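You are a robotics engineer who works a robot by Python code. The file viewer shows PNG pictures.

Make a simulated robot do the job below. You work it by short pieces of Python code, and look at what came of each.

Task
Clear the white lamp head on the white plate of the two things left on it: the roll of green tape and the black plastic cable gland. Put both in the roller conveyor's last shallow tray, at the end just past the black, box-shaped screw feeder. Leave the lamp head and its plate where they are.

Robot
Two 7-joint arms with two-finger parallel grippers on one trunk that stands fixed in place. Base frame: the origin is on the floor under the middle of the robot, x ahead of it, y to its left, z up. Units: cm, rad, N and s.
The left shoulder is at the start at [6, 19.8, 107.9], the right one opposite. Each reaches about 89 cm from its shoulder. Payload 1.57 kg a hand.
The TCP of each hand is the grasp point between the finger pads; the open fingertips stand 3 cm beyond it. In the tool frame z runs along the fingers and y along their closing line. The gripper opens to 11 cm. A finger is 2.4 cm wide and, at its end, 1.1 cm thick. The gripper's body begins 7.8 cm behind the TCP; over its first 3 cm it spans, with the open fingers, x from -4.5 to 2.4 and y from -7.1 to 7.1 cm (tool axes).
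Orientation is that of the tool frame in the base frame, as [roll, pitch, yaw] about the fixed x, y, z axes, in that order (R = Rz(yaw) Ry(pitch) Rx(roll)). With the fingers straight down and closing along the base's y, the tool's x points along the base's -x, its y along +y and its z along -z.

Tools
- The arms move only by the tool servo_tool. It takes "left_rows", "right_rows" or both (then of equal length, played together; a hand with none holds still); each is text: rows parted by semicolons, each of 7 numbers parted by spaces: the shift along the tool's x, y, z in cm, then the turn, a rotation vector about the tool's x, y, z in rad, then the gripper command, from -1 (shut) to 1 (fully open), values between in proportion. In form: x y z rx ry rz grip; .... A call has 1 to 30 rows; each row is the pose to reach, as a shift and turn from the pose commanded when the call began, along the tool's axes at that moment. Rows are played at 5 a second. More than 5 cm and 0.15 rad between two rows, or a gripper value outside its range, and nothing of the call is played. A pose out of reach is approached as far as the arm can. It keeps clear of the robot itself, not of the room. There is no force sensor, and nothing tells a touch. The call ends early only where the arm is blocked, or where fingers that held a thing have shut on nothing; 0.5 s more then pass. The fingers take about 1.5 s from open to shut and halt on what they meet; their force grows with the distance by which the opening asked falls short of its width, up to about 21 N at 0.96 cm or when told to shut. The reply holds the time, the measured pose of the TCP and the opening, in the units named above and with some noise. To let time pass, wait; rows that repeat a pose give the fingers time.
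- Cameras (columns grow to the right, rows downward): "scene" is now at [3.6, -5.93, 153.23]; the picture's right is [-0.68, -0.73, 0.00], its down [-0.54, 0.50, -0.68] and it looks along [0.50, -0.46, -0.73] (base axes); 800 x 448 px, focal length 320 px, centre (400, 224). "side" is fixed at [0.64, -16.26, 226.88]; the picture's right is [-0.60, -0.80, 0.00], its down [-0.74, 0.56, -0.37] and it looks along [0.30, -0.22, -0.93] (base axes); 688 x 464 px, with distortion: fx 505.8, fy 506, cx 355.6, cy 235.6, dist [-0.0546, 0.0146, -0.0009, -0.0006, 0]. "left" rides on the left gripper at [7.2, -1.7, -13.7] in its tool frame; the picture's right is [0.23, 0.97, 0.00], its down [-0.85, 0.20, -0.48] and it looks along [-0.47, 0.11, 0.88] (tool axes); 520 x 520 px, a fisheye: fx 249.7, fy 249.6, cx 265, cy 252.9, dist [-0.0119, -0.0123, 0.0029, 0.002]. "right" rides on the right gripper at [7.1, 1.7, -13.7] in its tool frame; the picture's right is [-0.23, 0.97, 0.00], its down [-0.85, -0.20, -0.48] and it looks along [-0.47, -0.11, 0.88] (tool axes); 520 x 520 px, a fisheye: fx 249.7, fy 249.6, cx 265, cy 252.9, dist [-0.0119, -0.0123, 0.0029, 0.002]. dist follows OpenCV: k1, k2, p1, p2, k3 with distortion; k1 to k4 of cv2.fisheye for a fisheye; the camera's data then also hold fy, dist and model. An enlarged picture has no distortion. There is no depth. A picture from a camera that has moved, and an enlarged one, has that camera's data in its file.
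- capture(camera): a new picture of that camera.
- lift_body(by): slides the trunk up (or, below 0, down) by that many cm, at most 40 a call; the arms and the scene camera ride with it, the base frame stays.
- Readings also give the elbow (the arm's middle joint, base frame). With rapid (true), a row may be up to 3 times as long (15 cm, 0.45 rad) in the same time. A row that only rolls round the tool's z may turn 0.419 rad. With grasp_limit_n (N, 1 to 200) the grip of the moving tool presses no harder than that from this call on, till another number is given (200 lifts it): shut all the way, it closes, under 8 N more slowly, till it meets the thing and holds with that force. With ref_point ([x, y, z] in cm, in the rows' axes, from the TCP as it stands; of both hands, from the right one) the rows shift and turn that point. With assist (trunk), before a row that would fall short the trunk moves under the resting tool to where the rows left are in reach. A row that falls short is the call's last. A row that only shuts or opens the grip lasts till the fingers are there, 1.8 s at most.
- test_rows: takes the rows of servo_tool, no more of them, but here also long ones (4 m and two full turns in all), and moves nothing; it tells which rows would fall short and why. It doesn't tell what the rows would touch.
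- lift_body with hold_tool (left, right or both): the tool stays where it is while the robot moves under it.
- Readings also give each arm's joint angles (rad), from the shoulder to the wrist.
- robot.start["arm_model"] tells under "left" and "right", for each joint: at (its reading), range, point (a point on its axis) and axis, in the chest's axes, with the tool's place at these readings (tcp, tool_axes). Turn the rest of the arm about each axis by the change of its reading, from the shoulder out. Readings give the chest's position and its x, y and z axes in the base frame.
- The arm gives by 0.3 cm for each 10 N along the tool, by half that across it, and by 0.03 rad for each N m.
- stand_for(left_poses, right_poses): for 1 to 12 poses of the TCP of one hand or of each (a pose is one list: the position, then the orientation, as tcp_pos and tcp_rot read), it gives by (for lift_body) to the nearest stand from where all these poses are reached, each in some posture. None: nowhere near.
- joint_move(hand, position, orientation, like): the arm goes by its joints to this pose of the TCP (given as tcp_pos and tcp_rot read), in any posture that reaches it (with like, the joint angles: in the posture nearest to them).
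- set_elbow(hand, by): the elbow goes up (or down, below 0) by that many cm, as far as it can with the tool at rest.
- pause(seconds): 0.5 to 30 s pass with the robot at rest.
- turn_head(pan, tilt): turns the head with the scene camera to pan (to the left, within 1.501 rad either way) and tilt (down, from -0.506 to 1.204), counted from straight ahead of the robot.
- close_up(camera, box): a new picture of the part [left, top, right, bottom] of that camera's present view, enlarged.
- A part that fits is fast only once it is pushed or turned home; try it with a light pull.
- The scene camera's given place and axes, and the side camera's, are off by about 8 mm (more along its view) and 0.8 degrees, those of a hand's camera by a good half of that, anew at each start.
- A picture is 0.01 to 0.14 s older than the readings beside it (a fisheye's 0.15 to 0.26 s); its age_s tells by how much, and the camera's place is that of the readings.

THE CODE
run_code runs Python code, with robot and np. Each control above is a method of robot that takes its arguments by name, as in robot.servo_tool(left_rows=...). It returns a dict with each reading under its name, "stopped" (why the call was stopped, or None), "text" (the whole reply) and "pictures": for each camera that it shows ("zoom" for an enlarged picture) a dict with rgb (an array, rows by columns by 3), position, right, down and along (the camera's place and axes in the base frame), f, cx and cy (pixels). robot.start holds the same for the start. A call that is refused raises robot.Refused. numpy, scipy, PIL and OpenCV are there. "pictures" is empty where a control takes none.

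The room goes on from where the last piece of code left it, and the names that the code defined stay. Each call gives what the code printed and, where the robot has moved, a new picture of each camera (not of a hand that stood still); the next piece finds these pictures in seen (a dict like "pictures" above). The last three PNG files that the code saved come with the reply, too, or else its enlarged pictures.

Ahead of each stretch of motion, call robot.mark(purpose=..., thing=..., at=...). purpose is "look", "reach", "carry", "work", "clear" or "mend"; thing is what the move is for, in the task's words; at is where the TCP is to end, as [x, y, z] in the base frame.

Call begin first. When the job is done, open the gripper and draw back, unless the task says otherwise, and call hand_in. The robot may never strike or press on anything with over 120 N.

Request:
begin()

```text
The code runs in /workdir/runs/start0.
t: 0.0
left_tcp_pos: [54.99, 19.88, 108.65]
left_tcp_rot: [3.141, 0.0, -3.141]
left_opening: 11.04
left_joint angles: [-0.604, 0.482, -0.62, 1.347, -0.079, 1.403, 0.052]
left_elbow: [20.94, 21.37, 134.94]
right_tcp_pos: [43.38, -19.77, 108.57]
right_tcp_rot: [3.141, -0.002, -3.14]
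right_opening: 11.03
right_joint angles: [0.351, 0.063, 0.602, 1.836, -0.382, 1.36, 0.353]
right_elbow: [11.48, -30.23, 136.61]
trunk travel left (down, up): [-52.7, 6.3]
chest position: [0.28, 0.08, 107.82]
chest axes: [[1.0, 0.0, -0.0016], [0.0, 1.0, 0.0002], [0.0016, -0.0002, 1.0]]
head pan, tilt: [-0.747, 0.822]
at 0 s; pictures: scene, right, left, side
```

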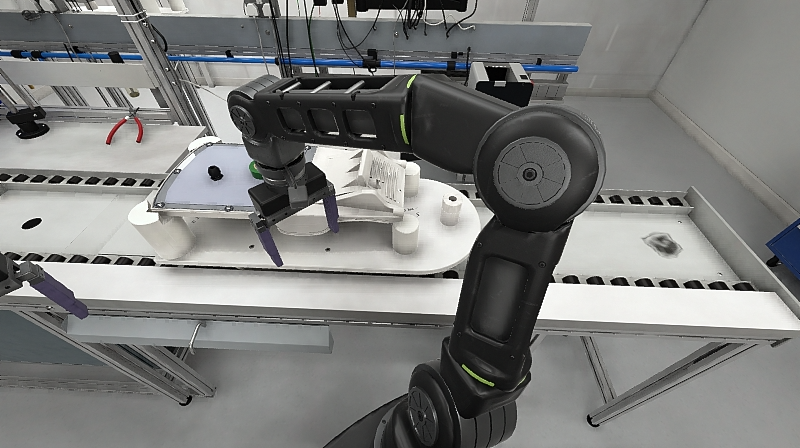

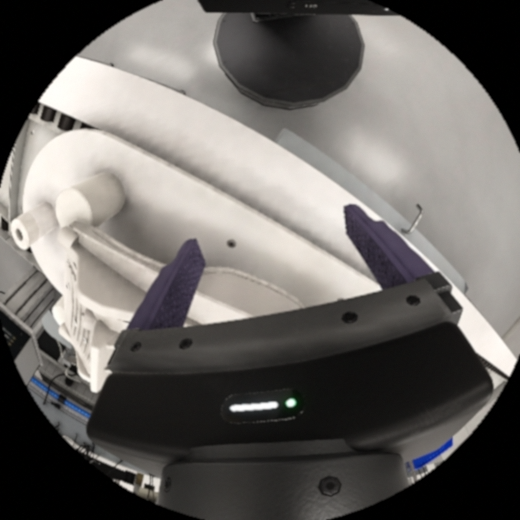

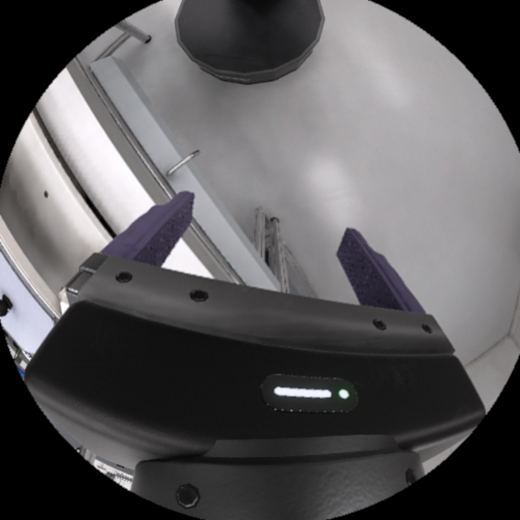

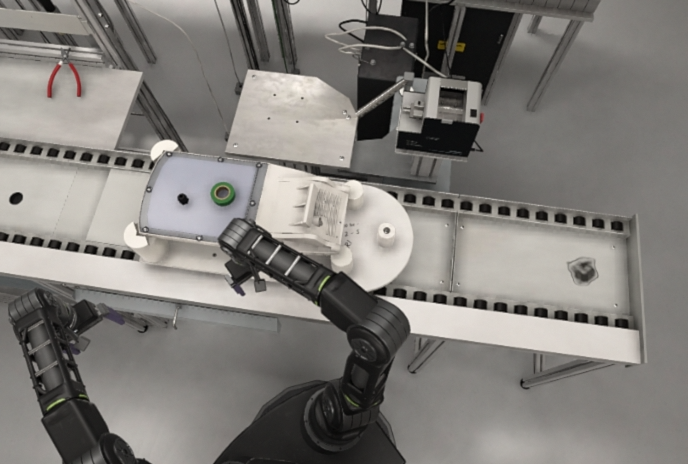

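```python
print(robot.start.keys())
print(robot.start['arm_model'])
for k,v in robot.start['pictures'].items():
    print(k,{a:b for a,b in v.items() if a!='rgb'})
from PIL import Image
z1=robot.close_up(camera='side',box=[150,150,265,228])['pictures']['zoom']
z2=robot.close_up(camera='scene',box=[170,125,303,200])['pictures']['zoom']
z3=robot.close_up(camera='side',box=[400,170,670,370])['pictures']['zoom']
for z in (z1,z2,z3): print(z['rgb'].shape,{a:b for a,b in z.items() if a!='rgb'})
```

```text
dict_keys(['stopped', 'text', 't', 'left_tcp_pos', 'left_tcp_rot', 'left_opening', 'left_joint angles', 'left_elbow', 'right_tcp_pos', 'right_tcp_rot', 'right_opening', 'right_joint angles', 'right_elbow', 'trunk travel left (down, up)', 'chest position', 'chest axes', 'head pan, tilt', 'pictures', 'arm_model'])
{'left': {'at': [-0.60441, 0.48241, -0.61942, 1.34774, -0.07837, 1.40359, 0.05271], 'range': [[-2.25147, 2.25147], [-1.46608, 2.05949], [-2.56563, 2.56563], [0.03491, 2.56563], [-2.86234, 2.86234], [-1.41372, 1.41372], [-3.00197, 3.00197]], 'point': [[5.85, 14.36, -15.03], [5.83, 19.86, 0.03], [9.34, 20.38, 8.56], [20.88, 21.36, 27.1], [32.04, 21.05, 28.91], [54.48, 19.87, 25.19], [54.51, 19.87, 18.19]], 'axis': [[-0.0015, 0.3431, 0.9393], [0.5688, 0.7729, -0.2814], [-0.3803, -0.0562, -0.9232], [0.0398, 0.9962, -0.0771], [-0.9853, 0.0519, 0.1631], [0.0527, 0.9986, 0.0002], [-0.0034, 0.0, 1.0]], 'slides': [False, False, False, False, False, False, False], 'tcp': [54.56, 19.87, 0.89], 'tool_axes': [[-1.0, -0.0001, -0.0034], [-0.0001, 1.0, 0.0], [0.0034, 0.0, -1.0]]}, 'right': {'at': [0.35151, 0.06248, 0.60144, 1.83609, -0.3831, 1.36014, 0.35186], 'range': [[-2.25147, 2.25147], [-1.46608, 2.05949], [-2.56563, 2.56563], [0.03491, 2.56563], [-2.86234, 2.86234], [-1.41372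, 1.41372], [-3.00197, 3.00197]], 'point': [[5.85, -14.33, -15.02], [5.83, -19.82, 0.04], [6.36, -23.17, 8.63], [11.08, -30.08, 28.83], [22.04, -27.49, 29.88], [42.97, -19.82, 25.16], [42.98, -19.82, 18.16]], 'axis': [[0.0015, 0.3427, -0.9395], [0.3439, 0.882, 0.3223], [0.0572, -0.3623, 0.9303], [-0.2469, 0.8978, 0.3648], [0.9185, 0.3368, -0.2072], [-0.3444, 0.9388, -0.001], [0.0021, -0.0002, -1.0]], 'slides': [False, False, False, False, False, False, False], 'tcp': [43.02, -19.82, 0.86], 'tool_axes': [[-1.0, 0.0002, -0.0021], [0.0002, 1.0, -0.0002], [0.0021, -0.0002, -1.0]]}}
scene {'position': array([  3.6 ,  -5.93, 153.23]), 'right': array([-0.6798, -0.7334,  0.0009]), 'down': array([-0.5381,  0.4979, -0.6801]), 'along': array([ 0.4983, -0.4629, -0.7331]), 'f': 319.8, 'cx': 400.0, 'cy': 224.0, 'age_s': 0.093}
right {'position': array([ 36.3 , -18.15, 122.21]), 'right': array([ 2.278e-01,  9.737e-01, -1.000e-04]), 'down': array([ 0.8555, -0.2001,  0.4775]), 'along': array([ 0.465 , -0.1089, -0.8786]), 'f': 249.7, 'cx': 265.0, 'cy': 252.9, 'fy': 249.6, 'dist': array([-0.0119, -0.0123,  0.0029,  0.002 ]), 'model': 'fisheye', 'age_s': 0.161}
left {'position': array([ 47.68,  18.17, 122.22]), 'right': array([-0.2282,  0.9736,  0.0027]), 'down': array([0.8554, 0.1991, 0.4782]), 'along': array([ 0.465 ,  0.1114, -0.8783]), 'f': 249.7, 'cx': 265.0, 'cy': 252.9, 'fy': 249.6, 'dist': array([-0.0119, -0.0123,  0.0029,  0.002 ]), 'model': 'fisheye', 'age_s': 0.218}
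side {'position': array([  0.64, -16.26, 226.88]), 'right': array([-0.6017, -0.7987,  0.    ]), 'down': array([-0.742 ,  0.5589, -0.3701]), 'along': array([ 0.2956, -0.2227, -0.929 ]), 'f': 505.8, 'cx': 355.6, 'cy': 235.6, 'fy': 506.0, 'dist': array([-0.0546,  0.0146, -0.0009, -0.0006,  0.    ]), 'model': 'radial', 'age_s': 0.099}
(459, 688, 3) {'position': array([  0.64, -16.26, 226.88]), 'right': array([-0.6017, -0.7987,  0.    ]), 'down': array([-0.742 ,  0.5589, -0.3701]), 'along': array([ 0.2956, -0.2227, -0.929 ]), 'f': 2949.0, 'cx': 1213.1, 'cy': 502.9, 'age_s': 0.099}
(448, 800, 3) {'position': array([  3.6 ,  -5.93, 153.23]), 'right': array([-0.6798, -0.7334,  0.0009]), 'down': array([-0.5381,  0.4979, -0.6801]), 'along': array([ 0.4983, -0.4629, -0.7331]), 'f': 1910.3, 'cx': 1376.6, 'cy': 591.4, 'age_s': 0.093}
(459, 688, 3) {'position': array([  0.64, -16.26, 226.88]), 'right': array([-0.6017, -0.7987,  0.    ]), 'down': array([-0.742 ,  0.5589, -0.3701]), 'along': array([ 0.2956, -0.2227, -0.929 ]), 'f': 1133.3, 'cx': -67.0, 'cy': 149.5, 'age_s': 0.099}
at 0 s; pictures: 002_zoom.png, 003_zoom.png, 004_zoom.png
```

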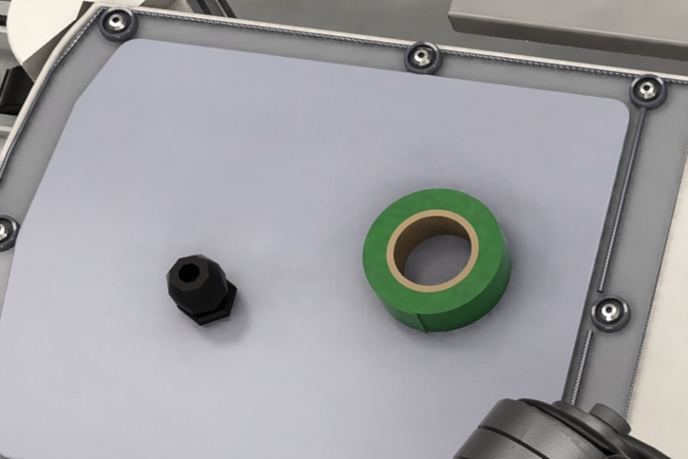

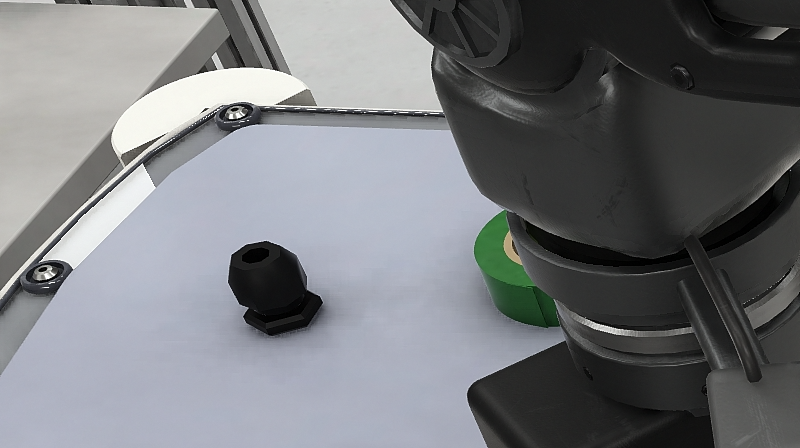

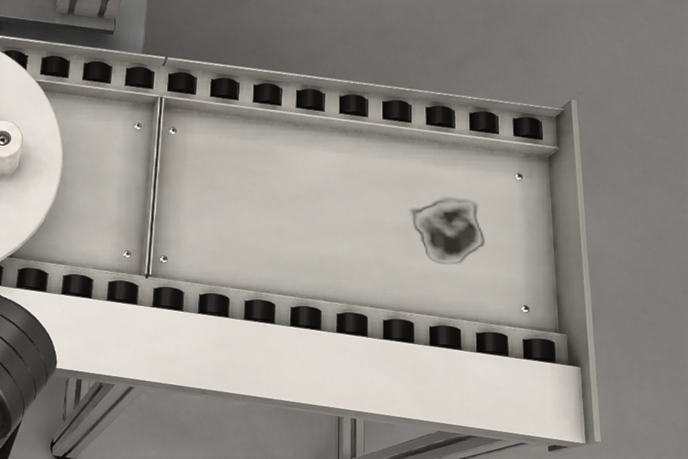

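```python
z4=robot.close_up(camera='scene',box=[590,180,790,310])['pictures']['zoom']
z5=robot.close_up(camera='side',box=[535,222,655,322])['pictures']['zoom']
z6=robot.close_up(camera='scene',box=[120,120,320,280])['pictures']['zoom']
for z in (z4,z5,z6): print(z['rgb'].shape,{a:b for a,b in z.items() if a!='rgb'})
```

```text
(448, 800, 3) {'position': array([  3.6 ,  -5.93, 153.23]), 'right': array([-0.6798, -0.7334,  0.0009]), 'down': array([-0.5381,  0.4979, -0.6801]), 'along': array([ 0.4983, -0.4629, -0.7331]), 'f': 1102.1, 'cx': -578.5, 'cy': 151.6, 'age_s': 0.093}
(459, 688, 3) {'position': array([  0.64, -16.26, 226.88]), 'right': array([-0.6017, -0.7987,  0.    ]), 'down': array([-0.742 ,  0.5589, -0.3701]), 'along': array([ 0.2956, -0.2227, -0.929 ]), 'f': 2274.1, 'cx': -749.9, 'cy': 61.5, 'age_s': 0.099}
(448, 800, 3) {'position': array([  3.6 ,  -5.93, 153.23]), 'right': array([-0.6798, -0.7334,  0.0009]), 'down': array([-0.5381,  0.4979, -0.6801]), 'along': array([ 0.4983, -0.4629, -0.7331]), 'f': 895.5, 'cx': 904.0, 'cy': 291.2, 'age_s': 0.093}
at 0 s; pictures: 005_zoom.png, 006_zoom.png, 007_zoom.png
```

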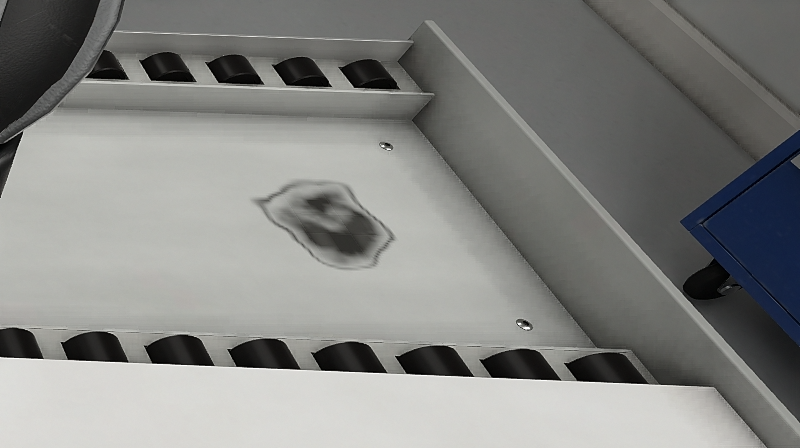

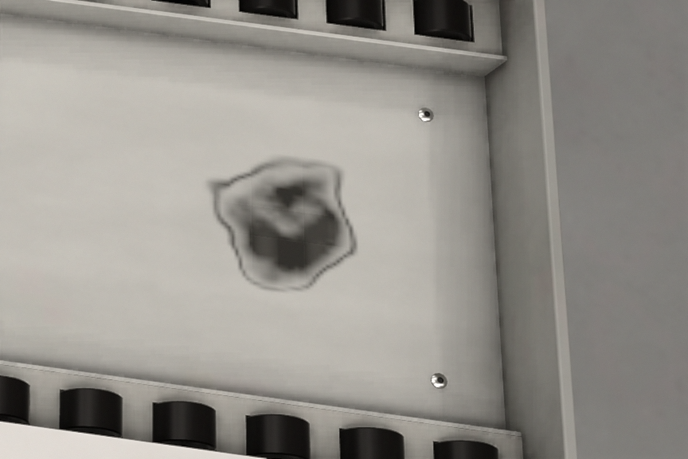

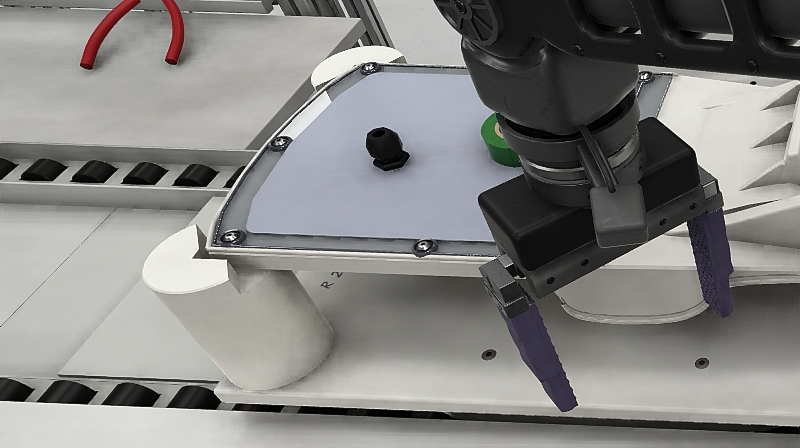

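```python
import cv2
from scipy.spatial.transform import Rotation as Rot
np.set_printoptions(precision=3,suppress=True)
def ray(c,u,v):
    if 'dist' in c:
        K=np.array([[c['f'],0,c['cx']],[0,c.get('fy',c['f']),c['cy']],[0,0,1.]])
        p=np.array([[[u,v]]],float)
        if c['model']=='fisheye': n=cv2.fisheye.undistortPoints(p,K,np.array(c['dist'],float))[0,0]
        else: n=cv2.undistortPoints(p,K,np.array(c['dist'],float))[0,0]
    else: n=((u-c['cx'])/c['f'],(v-c['cy'])/c['f'])
    d=n[0]*np.array(c['right'])+n[1]*np.array(c['down'])+np.array(c['along'])
    return np.array(c['position'],float),d/np.linalg.norm(d)
def tri(*obs):
    A=np.zeros((3,3));b=np.zeros(3);rs=[ray(*o) for o in obs]
    for o,d in rs:
        M=np.eye(3)-np.outer(d,d);A+=M;b+=M@o
    p=np.linalg.solve(A,b)
    return p,[round(float(np.linalg.norm(np.cross(p-o,d))),2) for o,d in rs]
def onz(c,u,v,z):
    o,d=ray(c,u,v);return o+d*(z-o[2])/d[2]
def proj(c,P):
    q=np.array(P,float)-c['position'];x,y,z=q@c['right'],q@c['down'],q@c['along']
    if 'dist' in c:
        K=np.array([[c['f'],0,c['cx']],[0,c.get('fy',c['f']),c['cy']],[0,0,1.]])
        p=np.array([[[x,y,z]]])
        if c['model']=='fisheye': return cv2.fisheye.projectPoints(p,np.zeros(3),np.zeros(3),K,np.array(c['dist'],float))[0][0,0]
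        return cv2.projectPoints(p,np.zeros(3),np.zeros(3),K,np.array(c['dist'],float))[0][0,0]
    return np.array([c['cx']+c['f']*x/z,c['cy']+c['f']*y/z])
print('gland top',tri((z1,189.5,273),(z2,255.5,255)))
print('screw far left',tri((z1,117,21),(z2,237,113)))
print('screw mid left',tri((z1,2,231),(z2,45,273)))
print('screw far right',tri((z1,648,89),(z6,646,77)))
print('tape seam bottom',tri((z1,425,331),(z2,543,325)))
print('tray screw far',tri((z4,386,146),(z5,425.5,115)))
print('tray screw near',tri((z4,524,324),(z5,439,381)))
print('stain tip',tri((z4,254,201),(z5,210,184)))
print('rail corner',tri((z4,433,95),(z5,506,60)))
print('rail corner near',tri((z4,631,351),(z5,521,433)))
print('end plate top far',tri((z4,429,21),(z3,574,101)))
print('cover corner',tri((z4,714,388),(z3,580,367)))
z7=robot.close_up(camera='side',box=[110,130,290,310])['pictures']['zoom']
z8=robot.close_up(camera='side',box=[250,140,470,320])['pictures']['zoom']
z9=robot.close_up(camera='scene',box=[300,130,500,290])['pictures']['zoom']
```

```text
gland top (array([ 73.917, -14.643, 109.665]), [0.2, 0.2])
screw far left (array([ 89.324, -18.479, 106.693]), [0.16, 0.16])
screw mid left (array([ 82.518,  -8.782, 107.068]), [0.28, 0.28])
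screw far right (array([ 71.638, -36.629, 106.022]), [0.04, 0.04])
tape seam bottom (array([ 66.922, -21.601, 106.664]), [0.22, 0.22])
tray screw far (array([  -4.828, -110.91 ,   84.178]), [0.47, 0.47])
tray screw near (array([-17.697, -97.608,  84.603]), [0.48, 0.48])
stain tip (array([  0.468, -95.789,  84.343]), [0.42, 0.42])
rail corner (array([  -5.251, -116.159,   87.1  ]), [0.45, 0.45])
rail corner near (array([-22.856, -98.127,  86.402]), [0.54, 0.54])
end plate top far (array([  -1.695, -120.344,   90.729]), [0.4, 0.4])
cover corner (array([-26.064, -94.7  ,  89.284]), [0.55, 0.55])
at 0 s; pictures: 008_zoom.png, 009_zoom.png, 010_zoom.png
```

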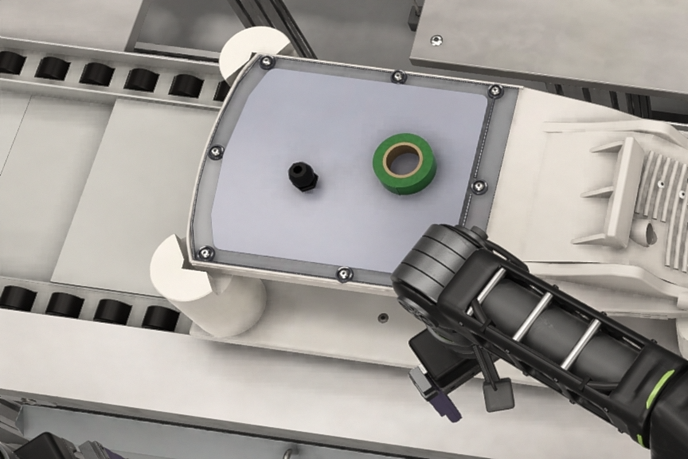

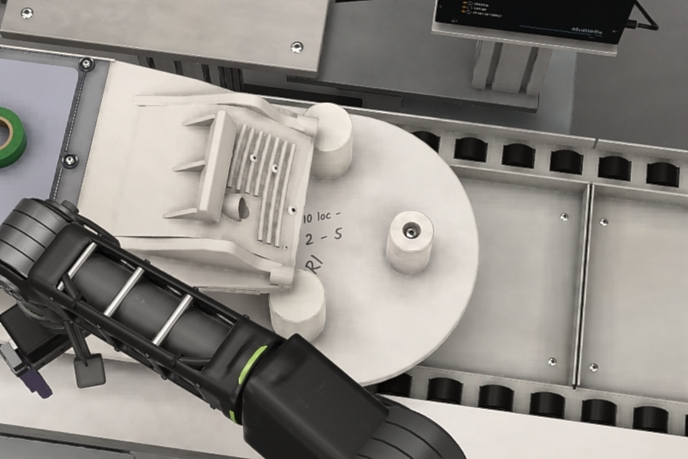

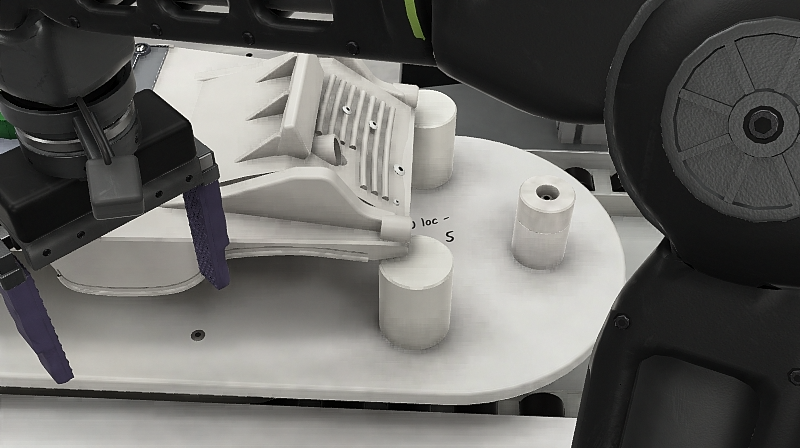

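```python
r1=robot.close_up(camera='right',box=[0,130,200,330])['pictures']['zoom']
r2=robot.close_up(camera='right',box=[200,110,460,330])['pictures']['zoom']
l1=robot.close_up(camera='left',box=[0,130,210,340])['pictures']['zoom']
for z in (r1,r2,l1): print(z['rgb'].shape,{a:b for a,b in z.items() if a!='rgb'})
```

```text
(520, 520, 3) {'position': array([ 36.3 , -18.15, 122.21]), 'right': array([ 0.228,  0.974, -0.   ]), 'down': array([ 0.856, -0.2  ,  0.477]), 'along': array([ 0.465, -0.109, -0.879]), 'f': 121.2, 'cx': 259.8, 'cy': 259.8, 'age_s': 0.161}
(520, 520, 3) {'position': array([ 36.3 , -18.15, 122.21]), 'right': array([ 0.228,  0.974, -0.   ]), 'down': array([ 0.856, -0.2  ,  0.477]), 'along': array([ 0.465, -0.109, -0.879]), 'f': 341.2, 'cx': 103.4, 'cy': 340.8, 'age_s': 0.161}
(520, 520, 3) {'position': array([ 47.68,  18.17, 122.22]), 'right': array([-0.228,  0.974,  0.003]), 'down': array([0.855, 0.199, 0.478]), 'along': array([ 0.465,  0.111, -0.878]), 'f': 121.2, 'cx': 259.8, 'cy': 259.8, 'age_s': 0.218}
at 0 s; pictures: 011_zoom.png, 012_zoom.png, 013_zoom.png
```

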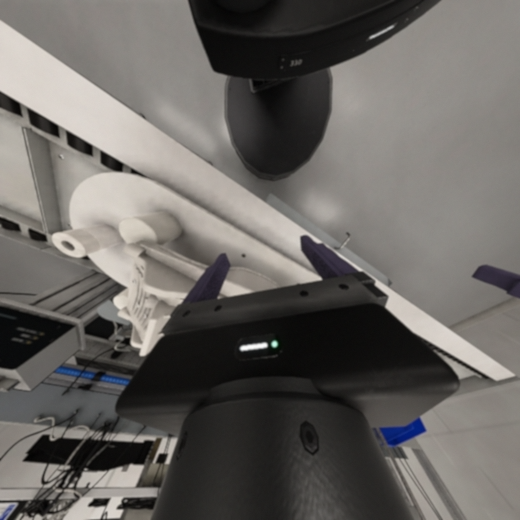

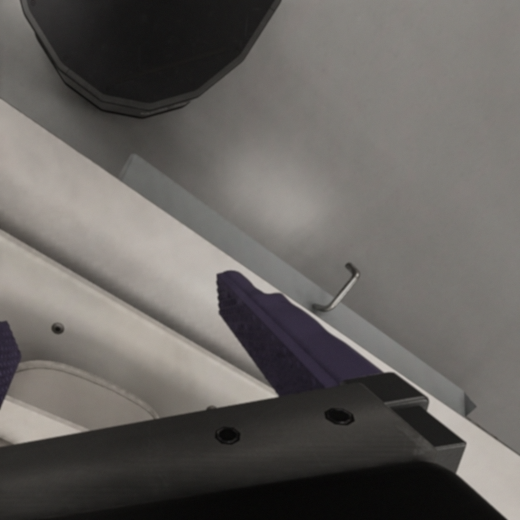

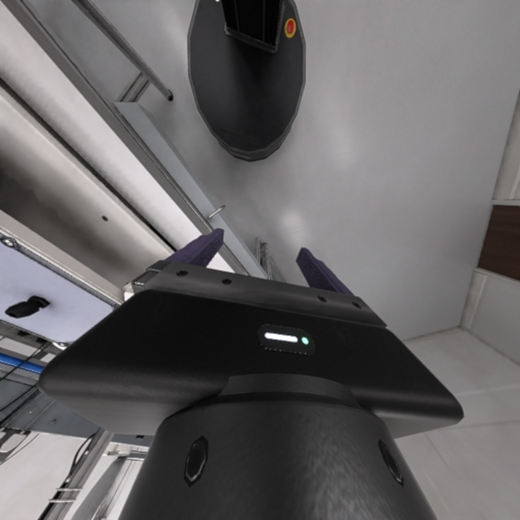

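```python
z10=robot.close_up(camera='scene',box=[0,230,345,400])['pictures']['zoom']
z11=robot.close_up(camera='side',box=[80,230,300,350])['pictures']['zoom']
l2=robot.close_up(camera='left',box=[0,250,90,340])['pictures']['zoom']
```

```text
at 0 s; pictures: 014_zoom.png, 015_zoom.png, 016_zoom.png
```

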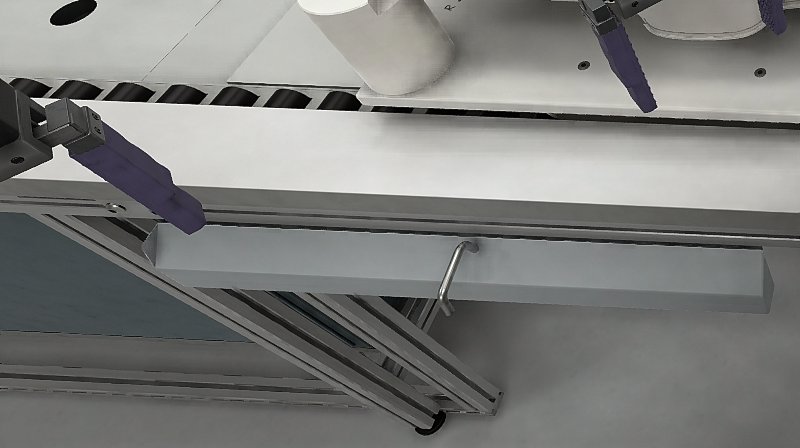

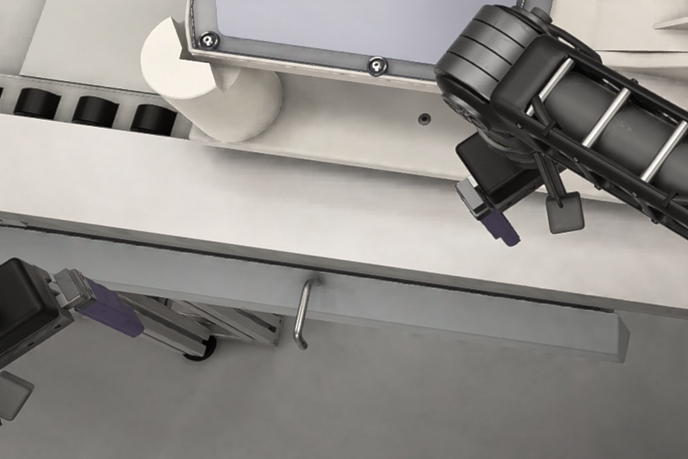

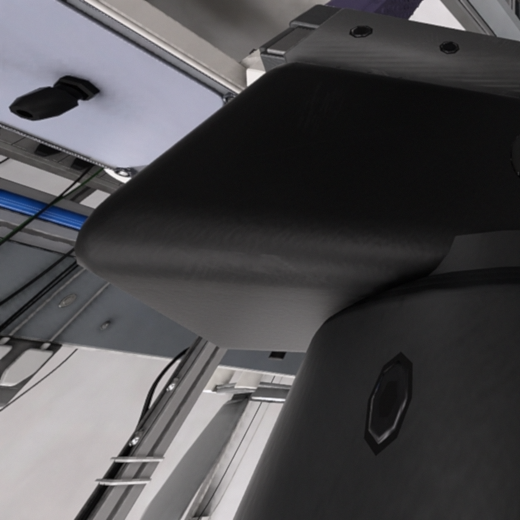

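```python
from scipy.optimize import least_squares
for n,cs in dict(side=[z1,z3,z5,z7,z8,z11],scene=[z2,z4,z6,z9,z10],right=[r1,r2],left=[l1,l2]).items():
    for c in cs: c['cam']=n
S0=robot.start['pictures']
for n in S0: S0[n]['cam']=n
CAMS=['scene','side','right','left']
def corr(c,X):
    i=CAMS.index(c['cam']);x=X[6*i:6*i+6]
    R=np.array([c['right'],c['down'],c['along']]).T
    R2=R@Rot.from_rotvec(x[3:]).as_matrix()
    d={k:v for k,v in c.items() if k!='rgb'}
    d.update(position=c['position']+R@x[:3],right=R2[:,0],down=R2[:,1],along=R2[:,2])
    return d
OBS={
'gland top':[(z1,189.5,273),(z2,255.5,255),(l2,22,113)],
'screw FL':[(z1,117,21),(z2,237,112),(l2,124,174)],
'screw ML':[(z7,215.5,152),(z2,45,272)],
'screw FR':[(z1,648,89),(z6,646,77)],
'screw NL':[(z11,208.5,39),(z6,231,236)],
'screw NM':[(z11,377,65),(z6,424.5,245.5),(l1,8,242)],
'seam':[(z1,425,331),(z2,543,325)],
'tray far':[(z4,386,146),(z5,425.5,115)],
'tray near':[(z4,524,324),(z5,439,381)],
'stain':[(z4,254,201),(z5,210,184)],
'rail':[(z4,433,95),(z5,506,60)],
'cover':[(z4,714,388),(z3,580,367)],
'hole1':[(z6,489,354.5),(z11,424.5,119),(l1,105,218.3)],
'hole2':[(z6,702,363),(r2,57.5,328.5)],
'peg':[(z9,547,191),(z8,411.5,229),(r1,67,245)],
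'hook':[(z10,449,313),(z11,304,347),(r2,348,265.5),(l1,224,206.5)],
'tray2 near':[(z8,552.5,361.5),(r1,61,157)],
'fin screw':[(z8,292.5,210),(z9,400,170)],
'rib top near':[(z8,203,212),(z9,285,137)],
}
def bundle(OBS,extra=None):
    names=list(OBS)
    P0=np.concatenate([tri(*OBS[n])[0] for n in names])
    def res(x):
        X=x[:24];P=x[24:].reshape(-1,3);r=[]
        for n,p in zip(names,P):
            for c,u,v in OBS[n]:
                s=max(1.0,c['f']/1200)
                r+=list((proj(corr(c,X),p)-[u,v])/s)
        for i,n in enumerate(CAMS):
            k=1 if i<2 else .6
            r+=list(X[6*i:6*i+3]/(np.array([.45,.45,.8])*k))+list(X[6*i+3:6*i+6]/(.008*k))
        if extra: r+=extra(dict(zip(names,P)),X)
        return np.array(r)
    s=least_squares(res,np.r_[np.zeros(24),P0],loss='soft_l1',f_scale=2,x_scale='jac')
    C=np.linalg.inv(s.jac.T@s.jac);sd=np.sqrt(np.diag(C))
    X=s.x[:24];P=dict(zip(names,s.x[24:].reshape(-1,3)))
    for i,n in enumerate(names):
        print(n,P[n],'sd',sd[24+3*i:27+3*i].round(2),[np.linalg.norm(proj(corr(c,X),P[n])-[u,v]).round(1).item() for c,u,v in OBS[n]])
    print(X.reshape(4,6))
    return X,P
def ex(P,X):
    return [(P['tray far'][2]-P['tray near'][2])/.1,(P['tray2 near'][2]-P['tray near'][2])/.15,(P['hole1'][2]-P['hole2'][2])/.1]
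X,P=bundle(OBS,ex)
for nm,p in dict(rf1=[43.38,-19.77+6.07,105.57],rf2=[43.38,-19.77-6.07,105.57],lf=[54.99,19.88-6.07,105.65]).items():
    print(nm,[ (proj(c,p).round(),proj(corr(c,X),p).round()) for c in (z6,z10,z11,r2)])
```

```text
gland top [ 72.458 -14.432 110.194] sd [0.44 0.26 0.4 ] [1.2, 0.2, 0.5]
screw FL [ 87.655 -18.169 107.365] sd [0.56 0.31 0.45] [0.9, 0.7, 1.1]
screw ML [ 81.077  -8.58  107.518] sd [0.54 0.27 0.46] [0.3, 0.2]
screw FR [ 69.968 -35.988 107.094] sd [0.47 0.35 0.47] [1.8, 0.6]
screw NL [ 71.761  -2.319 107.385] sd [0.49 0.25 0.46] [0.3, 0.2]
screw NM [ 61.347 -12.373 107.348] sd [0.37 0.24 0.4 ] [0.6, 0.3, 0.9]
seam [ 65.478 -21.282 107.449] sd [0.44 0.27 0.44] [0.9, 0.3]
tray far [  -4.623 -108.282   87.007] sd [0.54 0.92 0.65] [0.2, 0.3]
tray near [-17.236 -95.733  87.018] sd [0.58 0.8  0.64] [0.3, 0.7]
stain [  0.459 -93.609  87.031] sd [0.48 0.81 0.67] [0.0, 0.0]
rail [  -5.006 -113.488   89.775] sd [0.56 0.98 0.68] [0.2, 0.6]
cover [-25.47  -93.036  91.427] sd [0.62 0.81 0.66] [0.2, 0.4]
hole1 [ 60.426 -12.733  95.396] sd [0.39 0.26 0.49] [0.2, 0.2, 0.4]
hole2 [ 47.994 -25.178  95.392] sd [0.34 0.29 0.49] [0.3, 0.4]
peg [ 35.832 -53.05  102.514] sd [0.33 0.43 0.47] [0.0, 0.3, 0.5]
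hook [54.188  8.486 81.267] sd [0.4  0.28 0.62] [0.5, 0.5, 0.2, 0.6]
tray2 near [ 18.116 -60.448  87.018] sd [0.36 0.51 0.63] [0.4, 0.7]
fin screw [ 44.186 -43.958 104.714] sd [0.36 0.38 0.47] [0.6, 0.4]
rib top near [ 47.152 -35.252 111.018] sd [0.35 0.32 0.43] [1.7, 1.0]
[[ 0.309  0.415  0.228  0.008  0.001 -0.009]
 [-0.009  0.162  0.506 -0.005 -0.    -0.002]
 [-0.084 -0.196 -0.498  0.003  0.     0.001]
 [-0.064  0.653  0.185  0.     0.001 -0.002]]
rf1 [(array([576., 401.]), array([568., 399.])), (array([656., 104.]), array([649., 102.])), (array([514., 241.]), array([512., 231.])), (array([220., 286.]), array([218., 293.]))]
rf2 [(array([729., 307.]), array([724., 306.])), (array([783.,  26.]), array([778.,  25.])), (array([639., 154.]), array([638., 145.])), (array([ -3., 334.]), array([  1., 339.]))]
lf [(array([ 42., 545.]), array([ 27., 538.])), (array([213., 223.]), array([201., 218.])), (array([138., 330.]), array([136., 320.])), (array([714., 370.]), array([701., 373.]))]
at 0 s; pictures: none, as the robot has not moved
```

```python
z12=robot.close_up(camera='scene',box=[245,200,378,275])['pictures']['zoom'];z12['cam']='scene'
z13=robot.close_up(camera='scene',box=[10,260,143,335])['pictures']['zoom'];z13['cam']='scene'
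z14=robot.close_up(camera='side',box=[100,260,260,340])['pictures']['zoom'];z14['cam']='side'
r3=robot.close_up(camera='right',box=[165,150,395,330])['pictures']['zoom'];r3['cam']='right'
l3=robot.close_up(camera='left',box=[150,140,390,330])['pictures']['zoom'];l3['cam']='left'
def T(r,h):
    return np.array(r[h+'_tcp_pos']),Rot.from_euler('xyz',r[h+'_tcp_rot']).as_matrix()
def tips(r,h):
    p,R=T(r,h);o=r[h+'_opening']/2
    return [[p+R@np.array([x,s*(o+y),3]) for x,y in ((-1.2,0),(1.2,0),(1.2,1.1),(-1.2,1.1))] for s in (1,-1)]
def draw(c,polys,cols,scale=1):
    im=cv2.resize(np.ascontiguousarray(c['rgb']),None,fx=scale,fy=scale,interpolation=cv2.INTER_CUBIC)
    for cc,col in cols:
        for pl in polys:
            q=np.array([proj(cc,p) for p in pl])*scale
            if np.abs(q).max()<1e4: cv2.polylines(im,[(q*16).astype(np.int32)],True,col,1,cv2.LINE_AA,4)
    return im
pl=tips(robot.start,'right')+tips(robot.start,'left')
ims=[draw(c,pl,[(c,(255,0,0)),(corr(c,X),(0,255,0))]) for c in (z12,z13,z14,r3,l3)]
Image.fromarray(np.vstack(ims[:2])).save('a.png')
Image.fromarray(draw(z14,pl,[(z14,(255,0,0)),(corr(z14,X),(0,255,0))],2)).save('b.png')
Image.fromarray(np.hstack([draw(c,pl,[(c,(255,0,0)),(corr(c,X),(0,255,0))],1.5) for c in (r3,l3)])).save('c.png')
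```

```text
at 0 s; pictures: a.png, b.png, c.png
```

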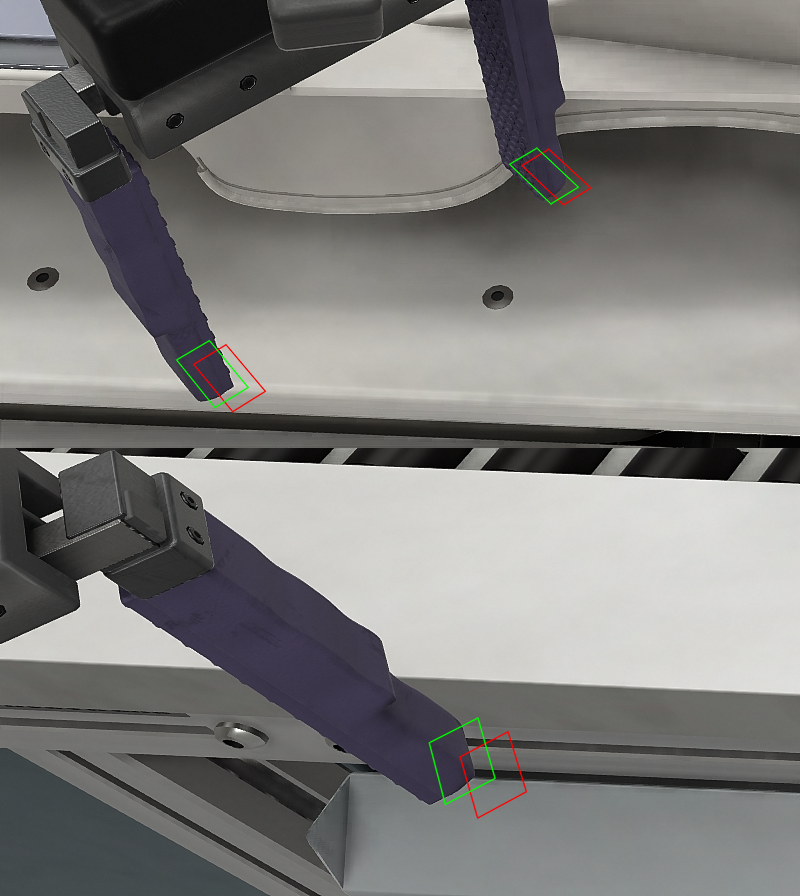

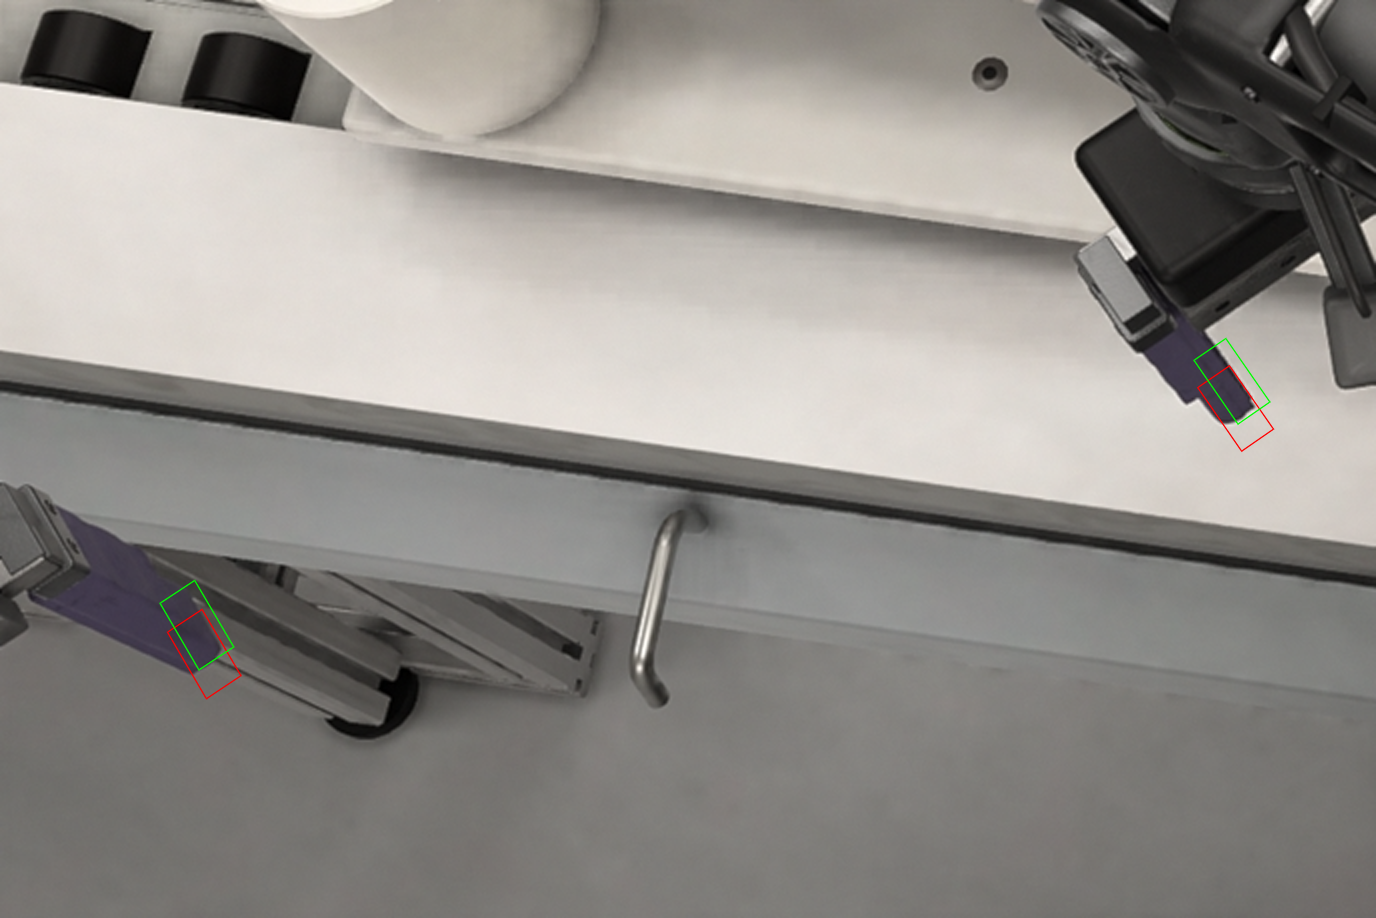

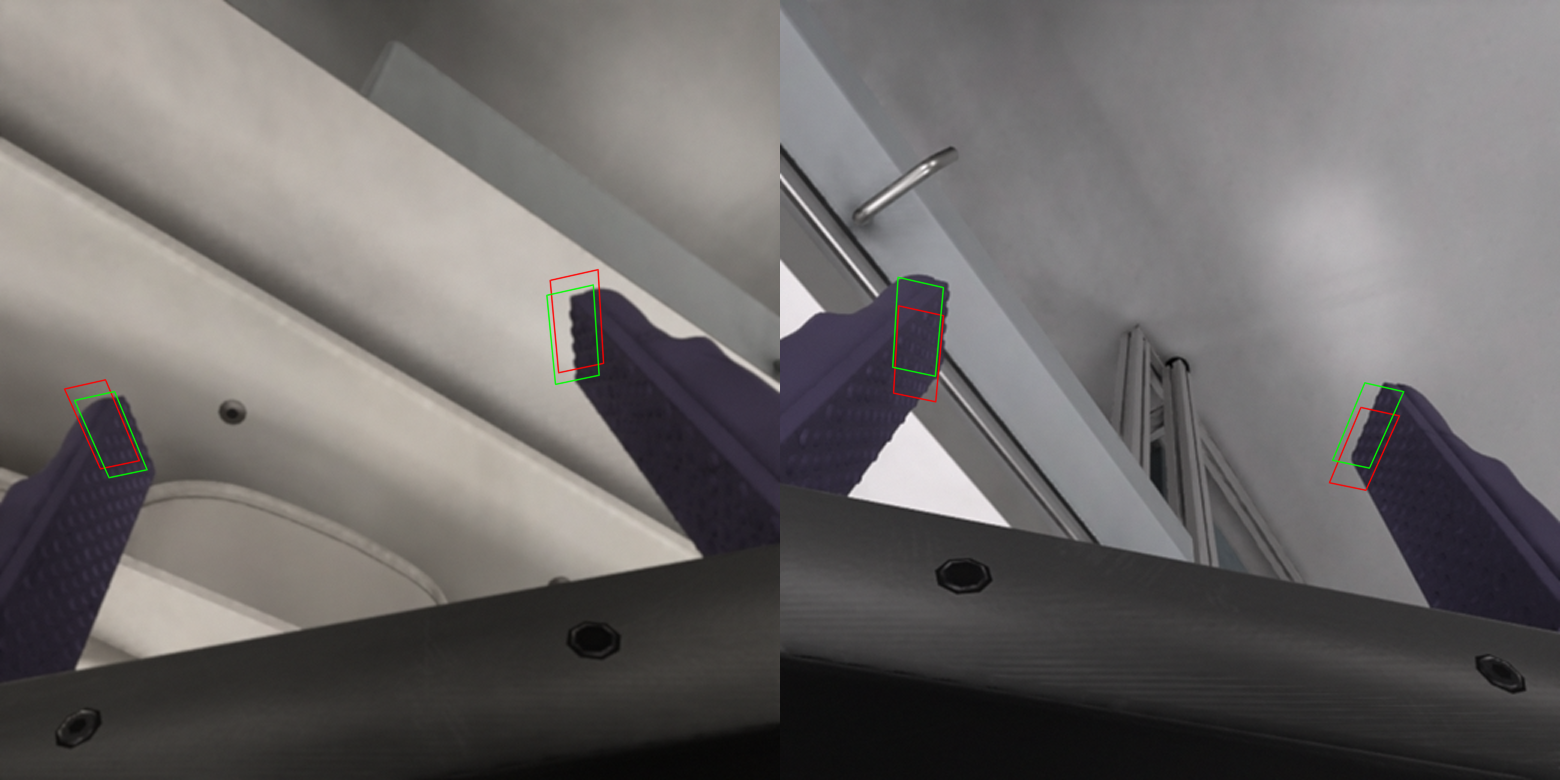

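```python
TIP=[('right',r3,1,1,571/1.5,298/1.5),('right',r3,1,-1,576/1.5,380/1.5),('right',r3,-1,1,128/1.5,397/1.5),('right',r3,-1,-1,154/1.5,472/1.5),
('left',l3,-1,1,168/1.5,283/1.5),('left',l3,-1,-1,159/1.5,375/1.5),('left',l3,1,1,601/1.5,385/1.5),('left',l3,1,-1,571/1.5,462/1.5),
('right',z12,1,1,233,385),('left',z13,-1,1,430,356),('right',z14,1,1,627,204),('left',z14,-1,1,96,336.5)]
def tipres(X,w=1.1,L=2.85):
    r=[]
    for h,c,sy,sx,u,v in TIP:
        p,R=T(robot.start,h)
        q=p+R@np.array([sx*w,sy*5.52,L])
        s=max(1.5,c['f']*.12/np.linalg.norm(q-c['position']))
        r+=list((proj(corr(c,X),q)-[u,v])/s)
    return r
X,P=bundle(OBS,lambda P,X:ex(P,X)+tipres(X))
print(np.array(tipres(X)).reshape(-1,2))
c1=corr(z1,X);c2=corr(z2,X);cl=corr(l2,X)
for z in (108.5,109,109.5):
    q=np.array([onz(c1,u,v,z) for u,v in [(362.5,255),(434,189),(503,246),(433,314),(384,208),(482,205),(384,297),(482,294)]])
    A=np.c_[2*q[:,:2],np.ones(8)];s=np.linalg.lstsq(A,(q[:,:2]**2).sum(1),rcond=None)[0]
    print(z,s[:2],2*np.sqrt(s[2]+s[0]**2+s[1]**2))
print('seam top',tri((c1,416,313),(c2,533,288)))
print('hex',tri((c1,201,325),(c2,271,335)),tri((c1,230,315),(c2,307,326)),tri((c1,237,289),(c2,321,297)))
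```

```text
gland top [ 72.92  -14.851 109.854] sd [0.19 0.1  0.17] [1.2, 0.4, 0.7]
screw FL [ 88.258 -18.66  106.998] sd [0.28 0.14 0.23] [0.9, 0.7, 1.1]
screw ML [ 81.616  -8.962 107.17 ] sd [0.31 0.11 0.26] [0.3, 0.3]
screw FR [ 70.378 -36.625 106.719] sd [0.29 0.19 0.29] [1.8, 0.6]
screw NL [ 72.207  -2.621 107.053] sd [0.28 0.09 0.26] [0.3, 0.2]
screw NM [ 61.701 -12.747 106.993] sd [0.15 0.09 0.16] [0.5, 0.4, 0.9]
seam [ 65.848 -21.753 107.102] sd [0.25 0.12 0.24] [0.9, 0.3]
tray far [  -5.16  -109.657   86.363] sd [0.35 0.65 0.46] [0.2, 0.4]
tray near [-17.895 -96.93   86.377] sd [0.38 0.56 0.45] [0.3, 0.7]
stain [  0.014 -94.815  86.387] sd [0.3  0.58 0.49] [0.0, 0.1]
rail [  -5.56  -114.941   89.149] sd [0.36 0.71 0.5 ] [0.2, 0.6]
cover [-26.206 -94.149  90.872] sd [0.41 0.59 0.5 ] [0.2, 0.4]
hole1 [ 60.737 -13.114  94.97 ] sd [0.17 0.1  0.23] [0.0, 0.1, 0.1]
hole2 [ 48.139 -25.637  94.97 ] sd [0.16 0.12 0.25] [0.3, 0.3]
peg [ 35.863 -53.805 102.085] sd [0.16 0.25 0.26] [0.1, 0.3, 0.6]
hook [54.463  8.297 80.706] sd [0.19 0.12 0.36] [0.9, 0.7, 0.4, 1.1]
tray2 near [ 17.945 -61.289  86.376] sd [0.21 0.34 0.43] [0.4, 0.6]
fin screw [ 44.315 -44.622 104.328] sd [0.21 0.22 0.3 ] [0.6, 0.4]
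rib top near [ 47.315 -35.819 110.715] sd [0.2  0.17 0.25] [1.7, 1.0]
[[ 0.566  0.322  0.128  0.007  0.002 -0.008]
 [ 0.192 -0.011 -0.327 -0.004  0.002 -0.001]
 [-0.462 -0.208 -0.222  0.002 -0.     0.002]
 [-0.306  0.669  0.603  0.    -0.001 -0.003]]
[[-0.501 -0.017]
 [-0.116  0.301]
 [-0.445 -0.131]
 [ 0.422 -0.588]
 [-0.106  1.013]
 [ 0.124 -0.775]
 [-0.075  0.27 ]
 [-0.41  -0.665]
 [ 0.224 -0.054]
 [-0.523 -0.154]
 [ 0.653 -0.628]
 [-0.348  0.256]]
108.5 [ 68.244 -24.076] 6.240777519783194
109 [ 67.958 -24.043] 6.214486725583681
109.5 [ 67.672 -24.011] 6.188195931383821
seam top (array([ 65.924, -21.887, 108.727]), [0.03, 0.03])
hex (array([ 72.118, -13.948, 107.081]), [0.02, 0.02]) (array([ 71.81 , -15.197, 107.03 ]), [0.02, 0.02]) (array([ 72.426, -16.137, 107.543]), [0.02, 0.02])
at 0 s; pictures: none, as the robot has not moved
```

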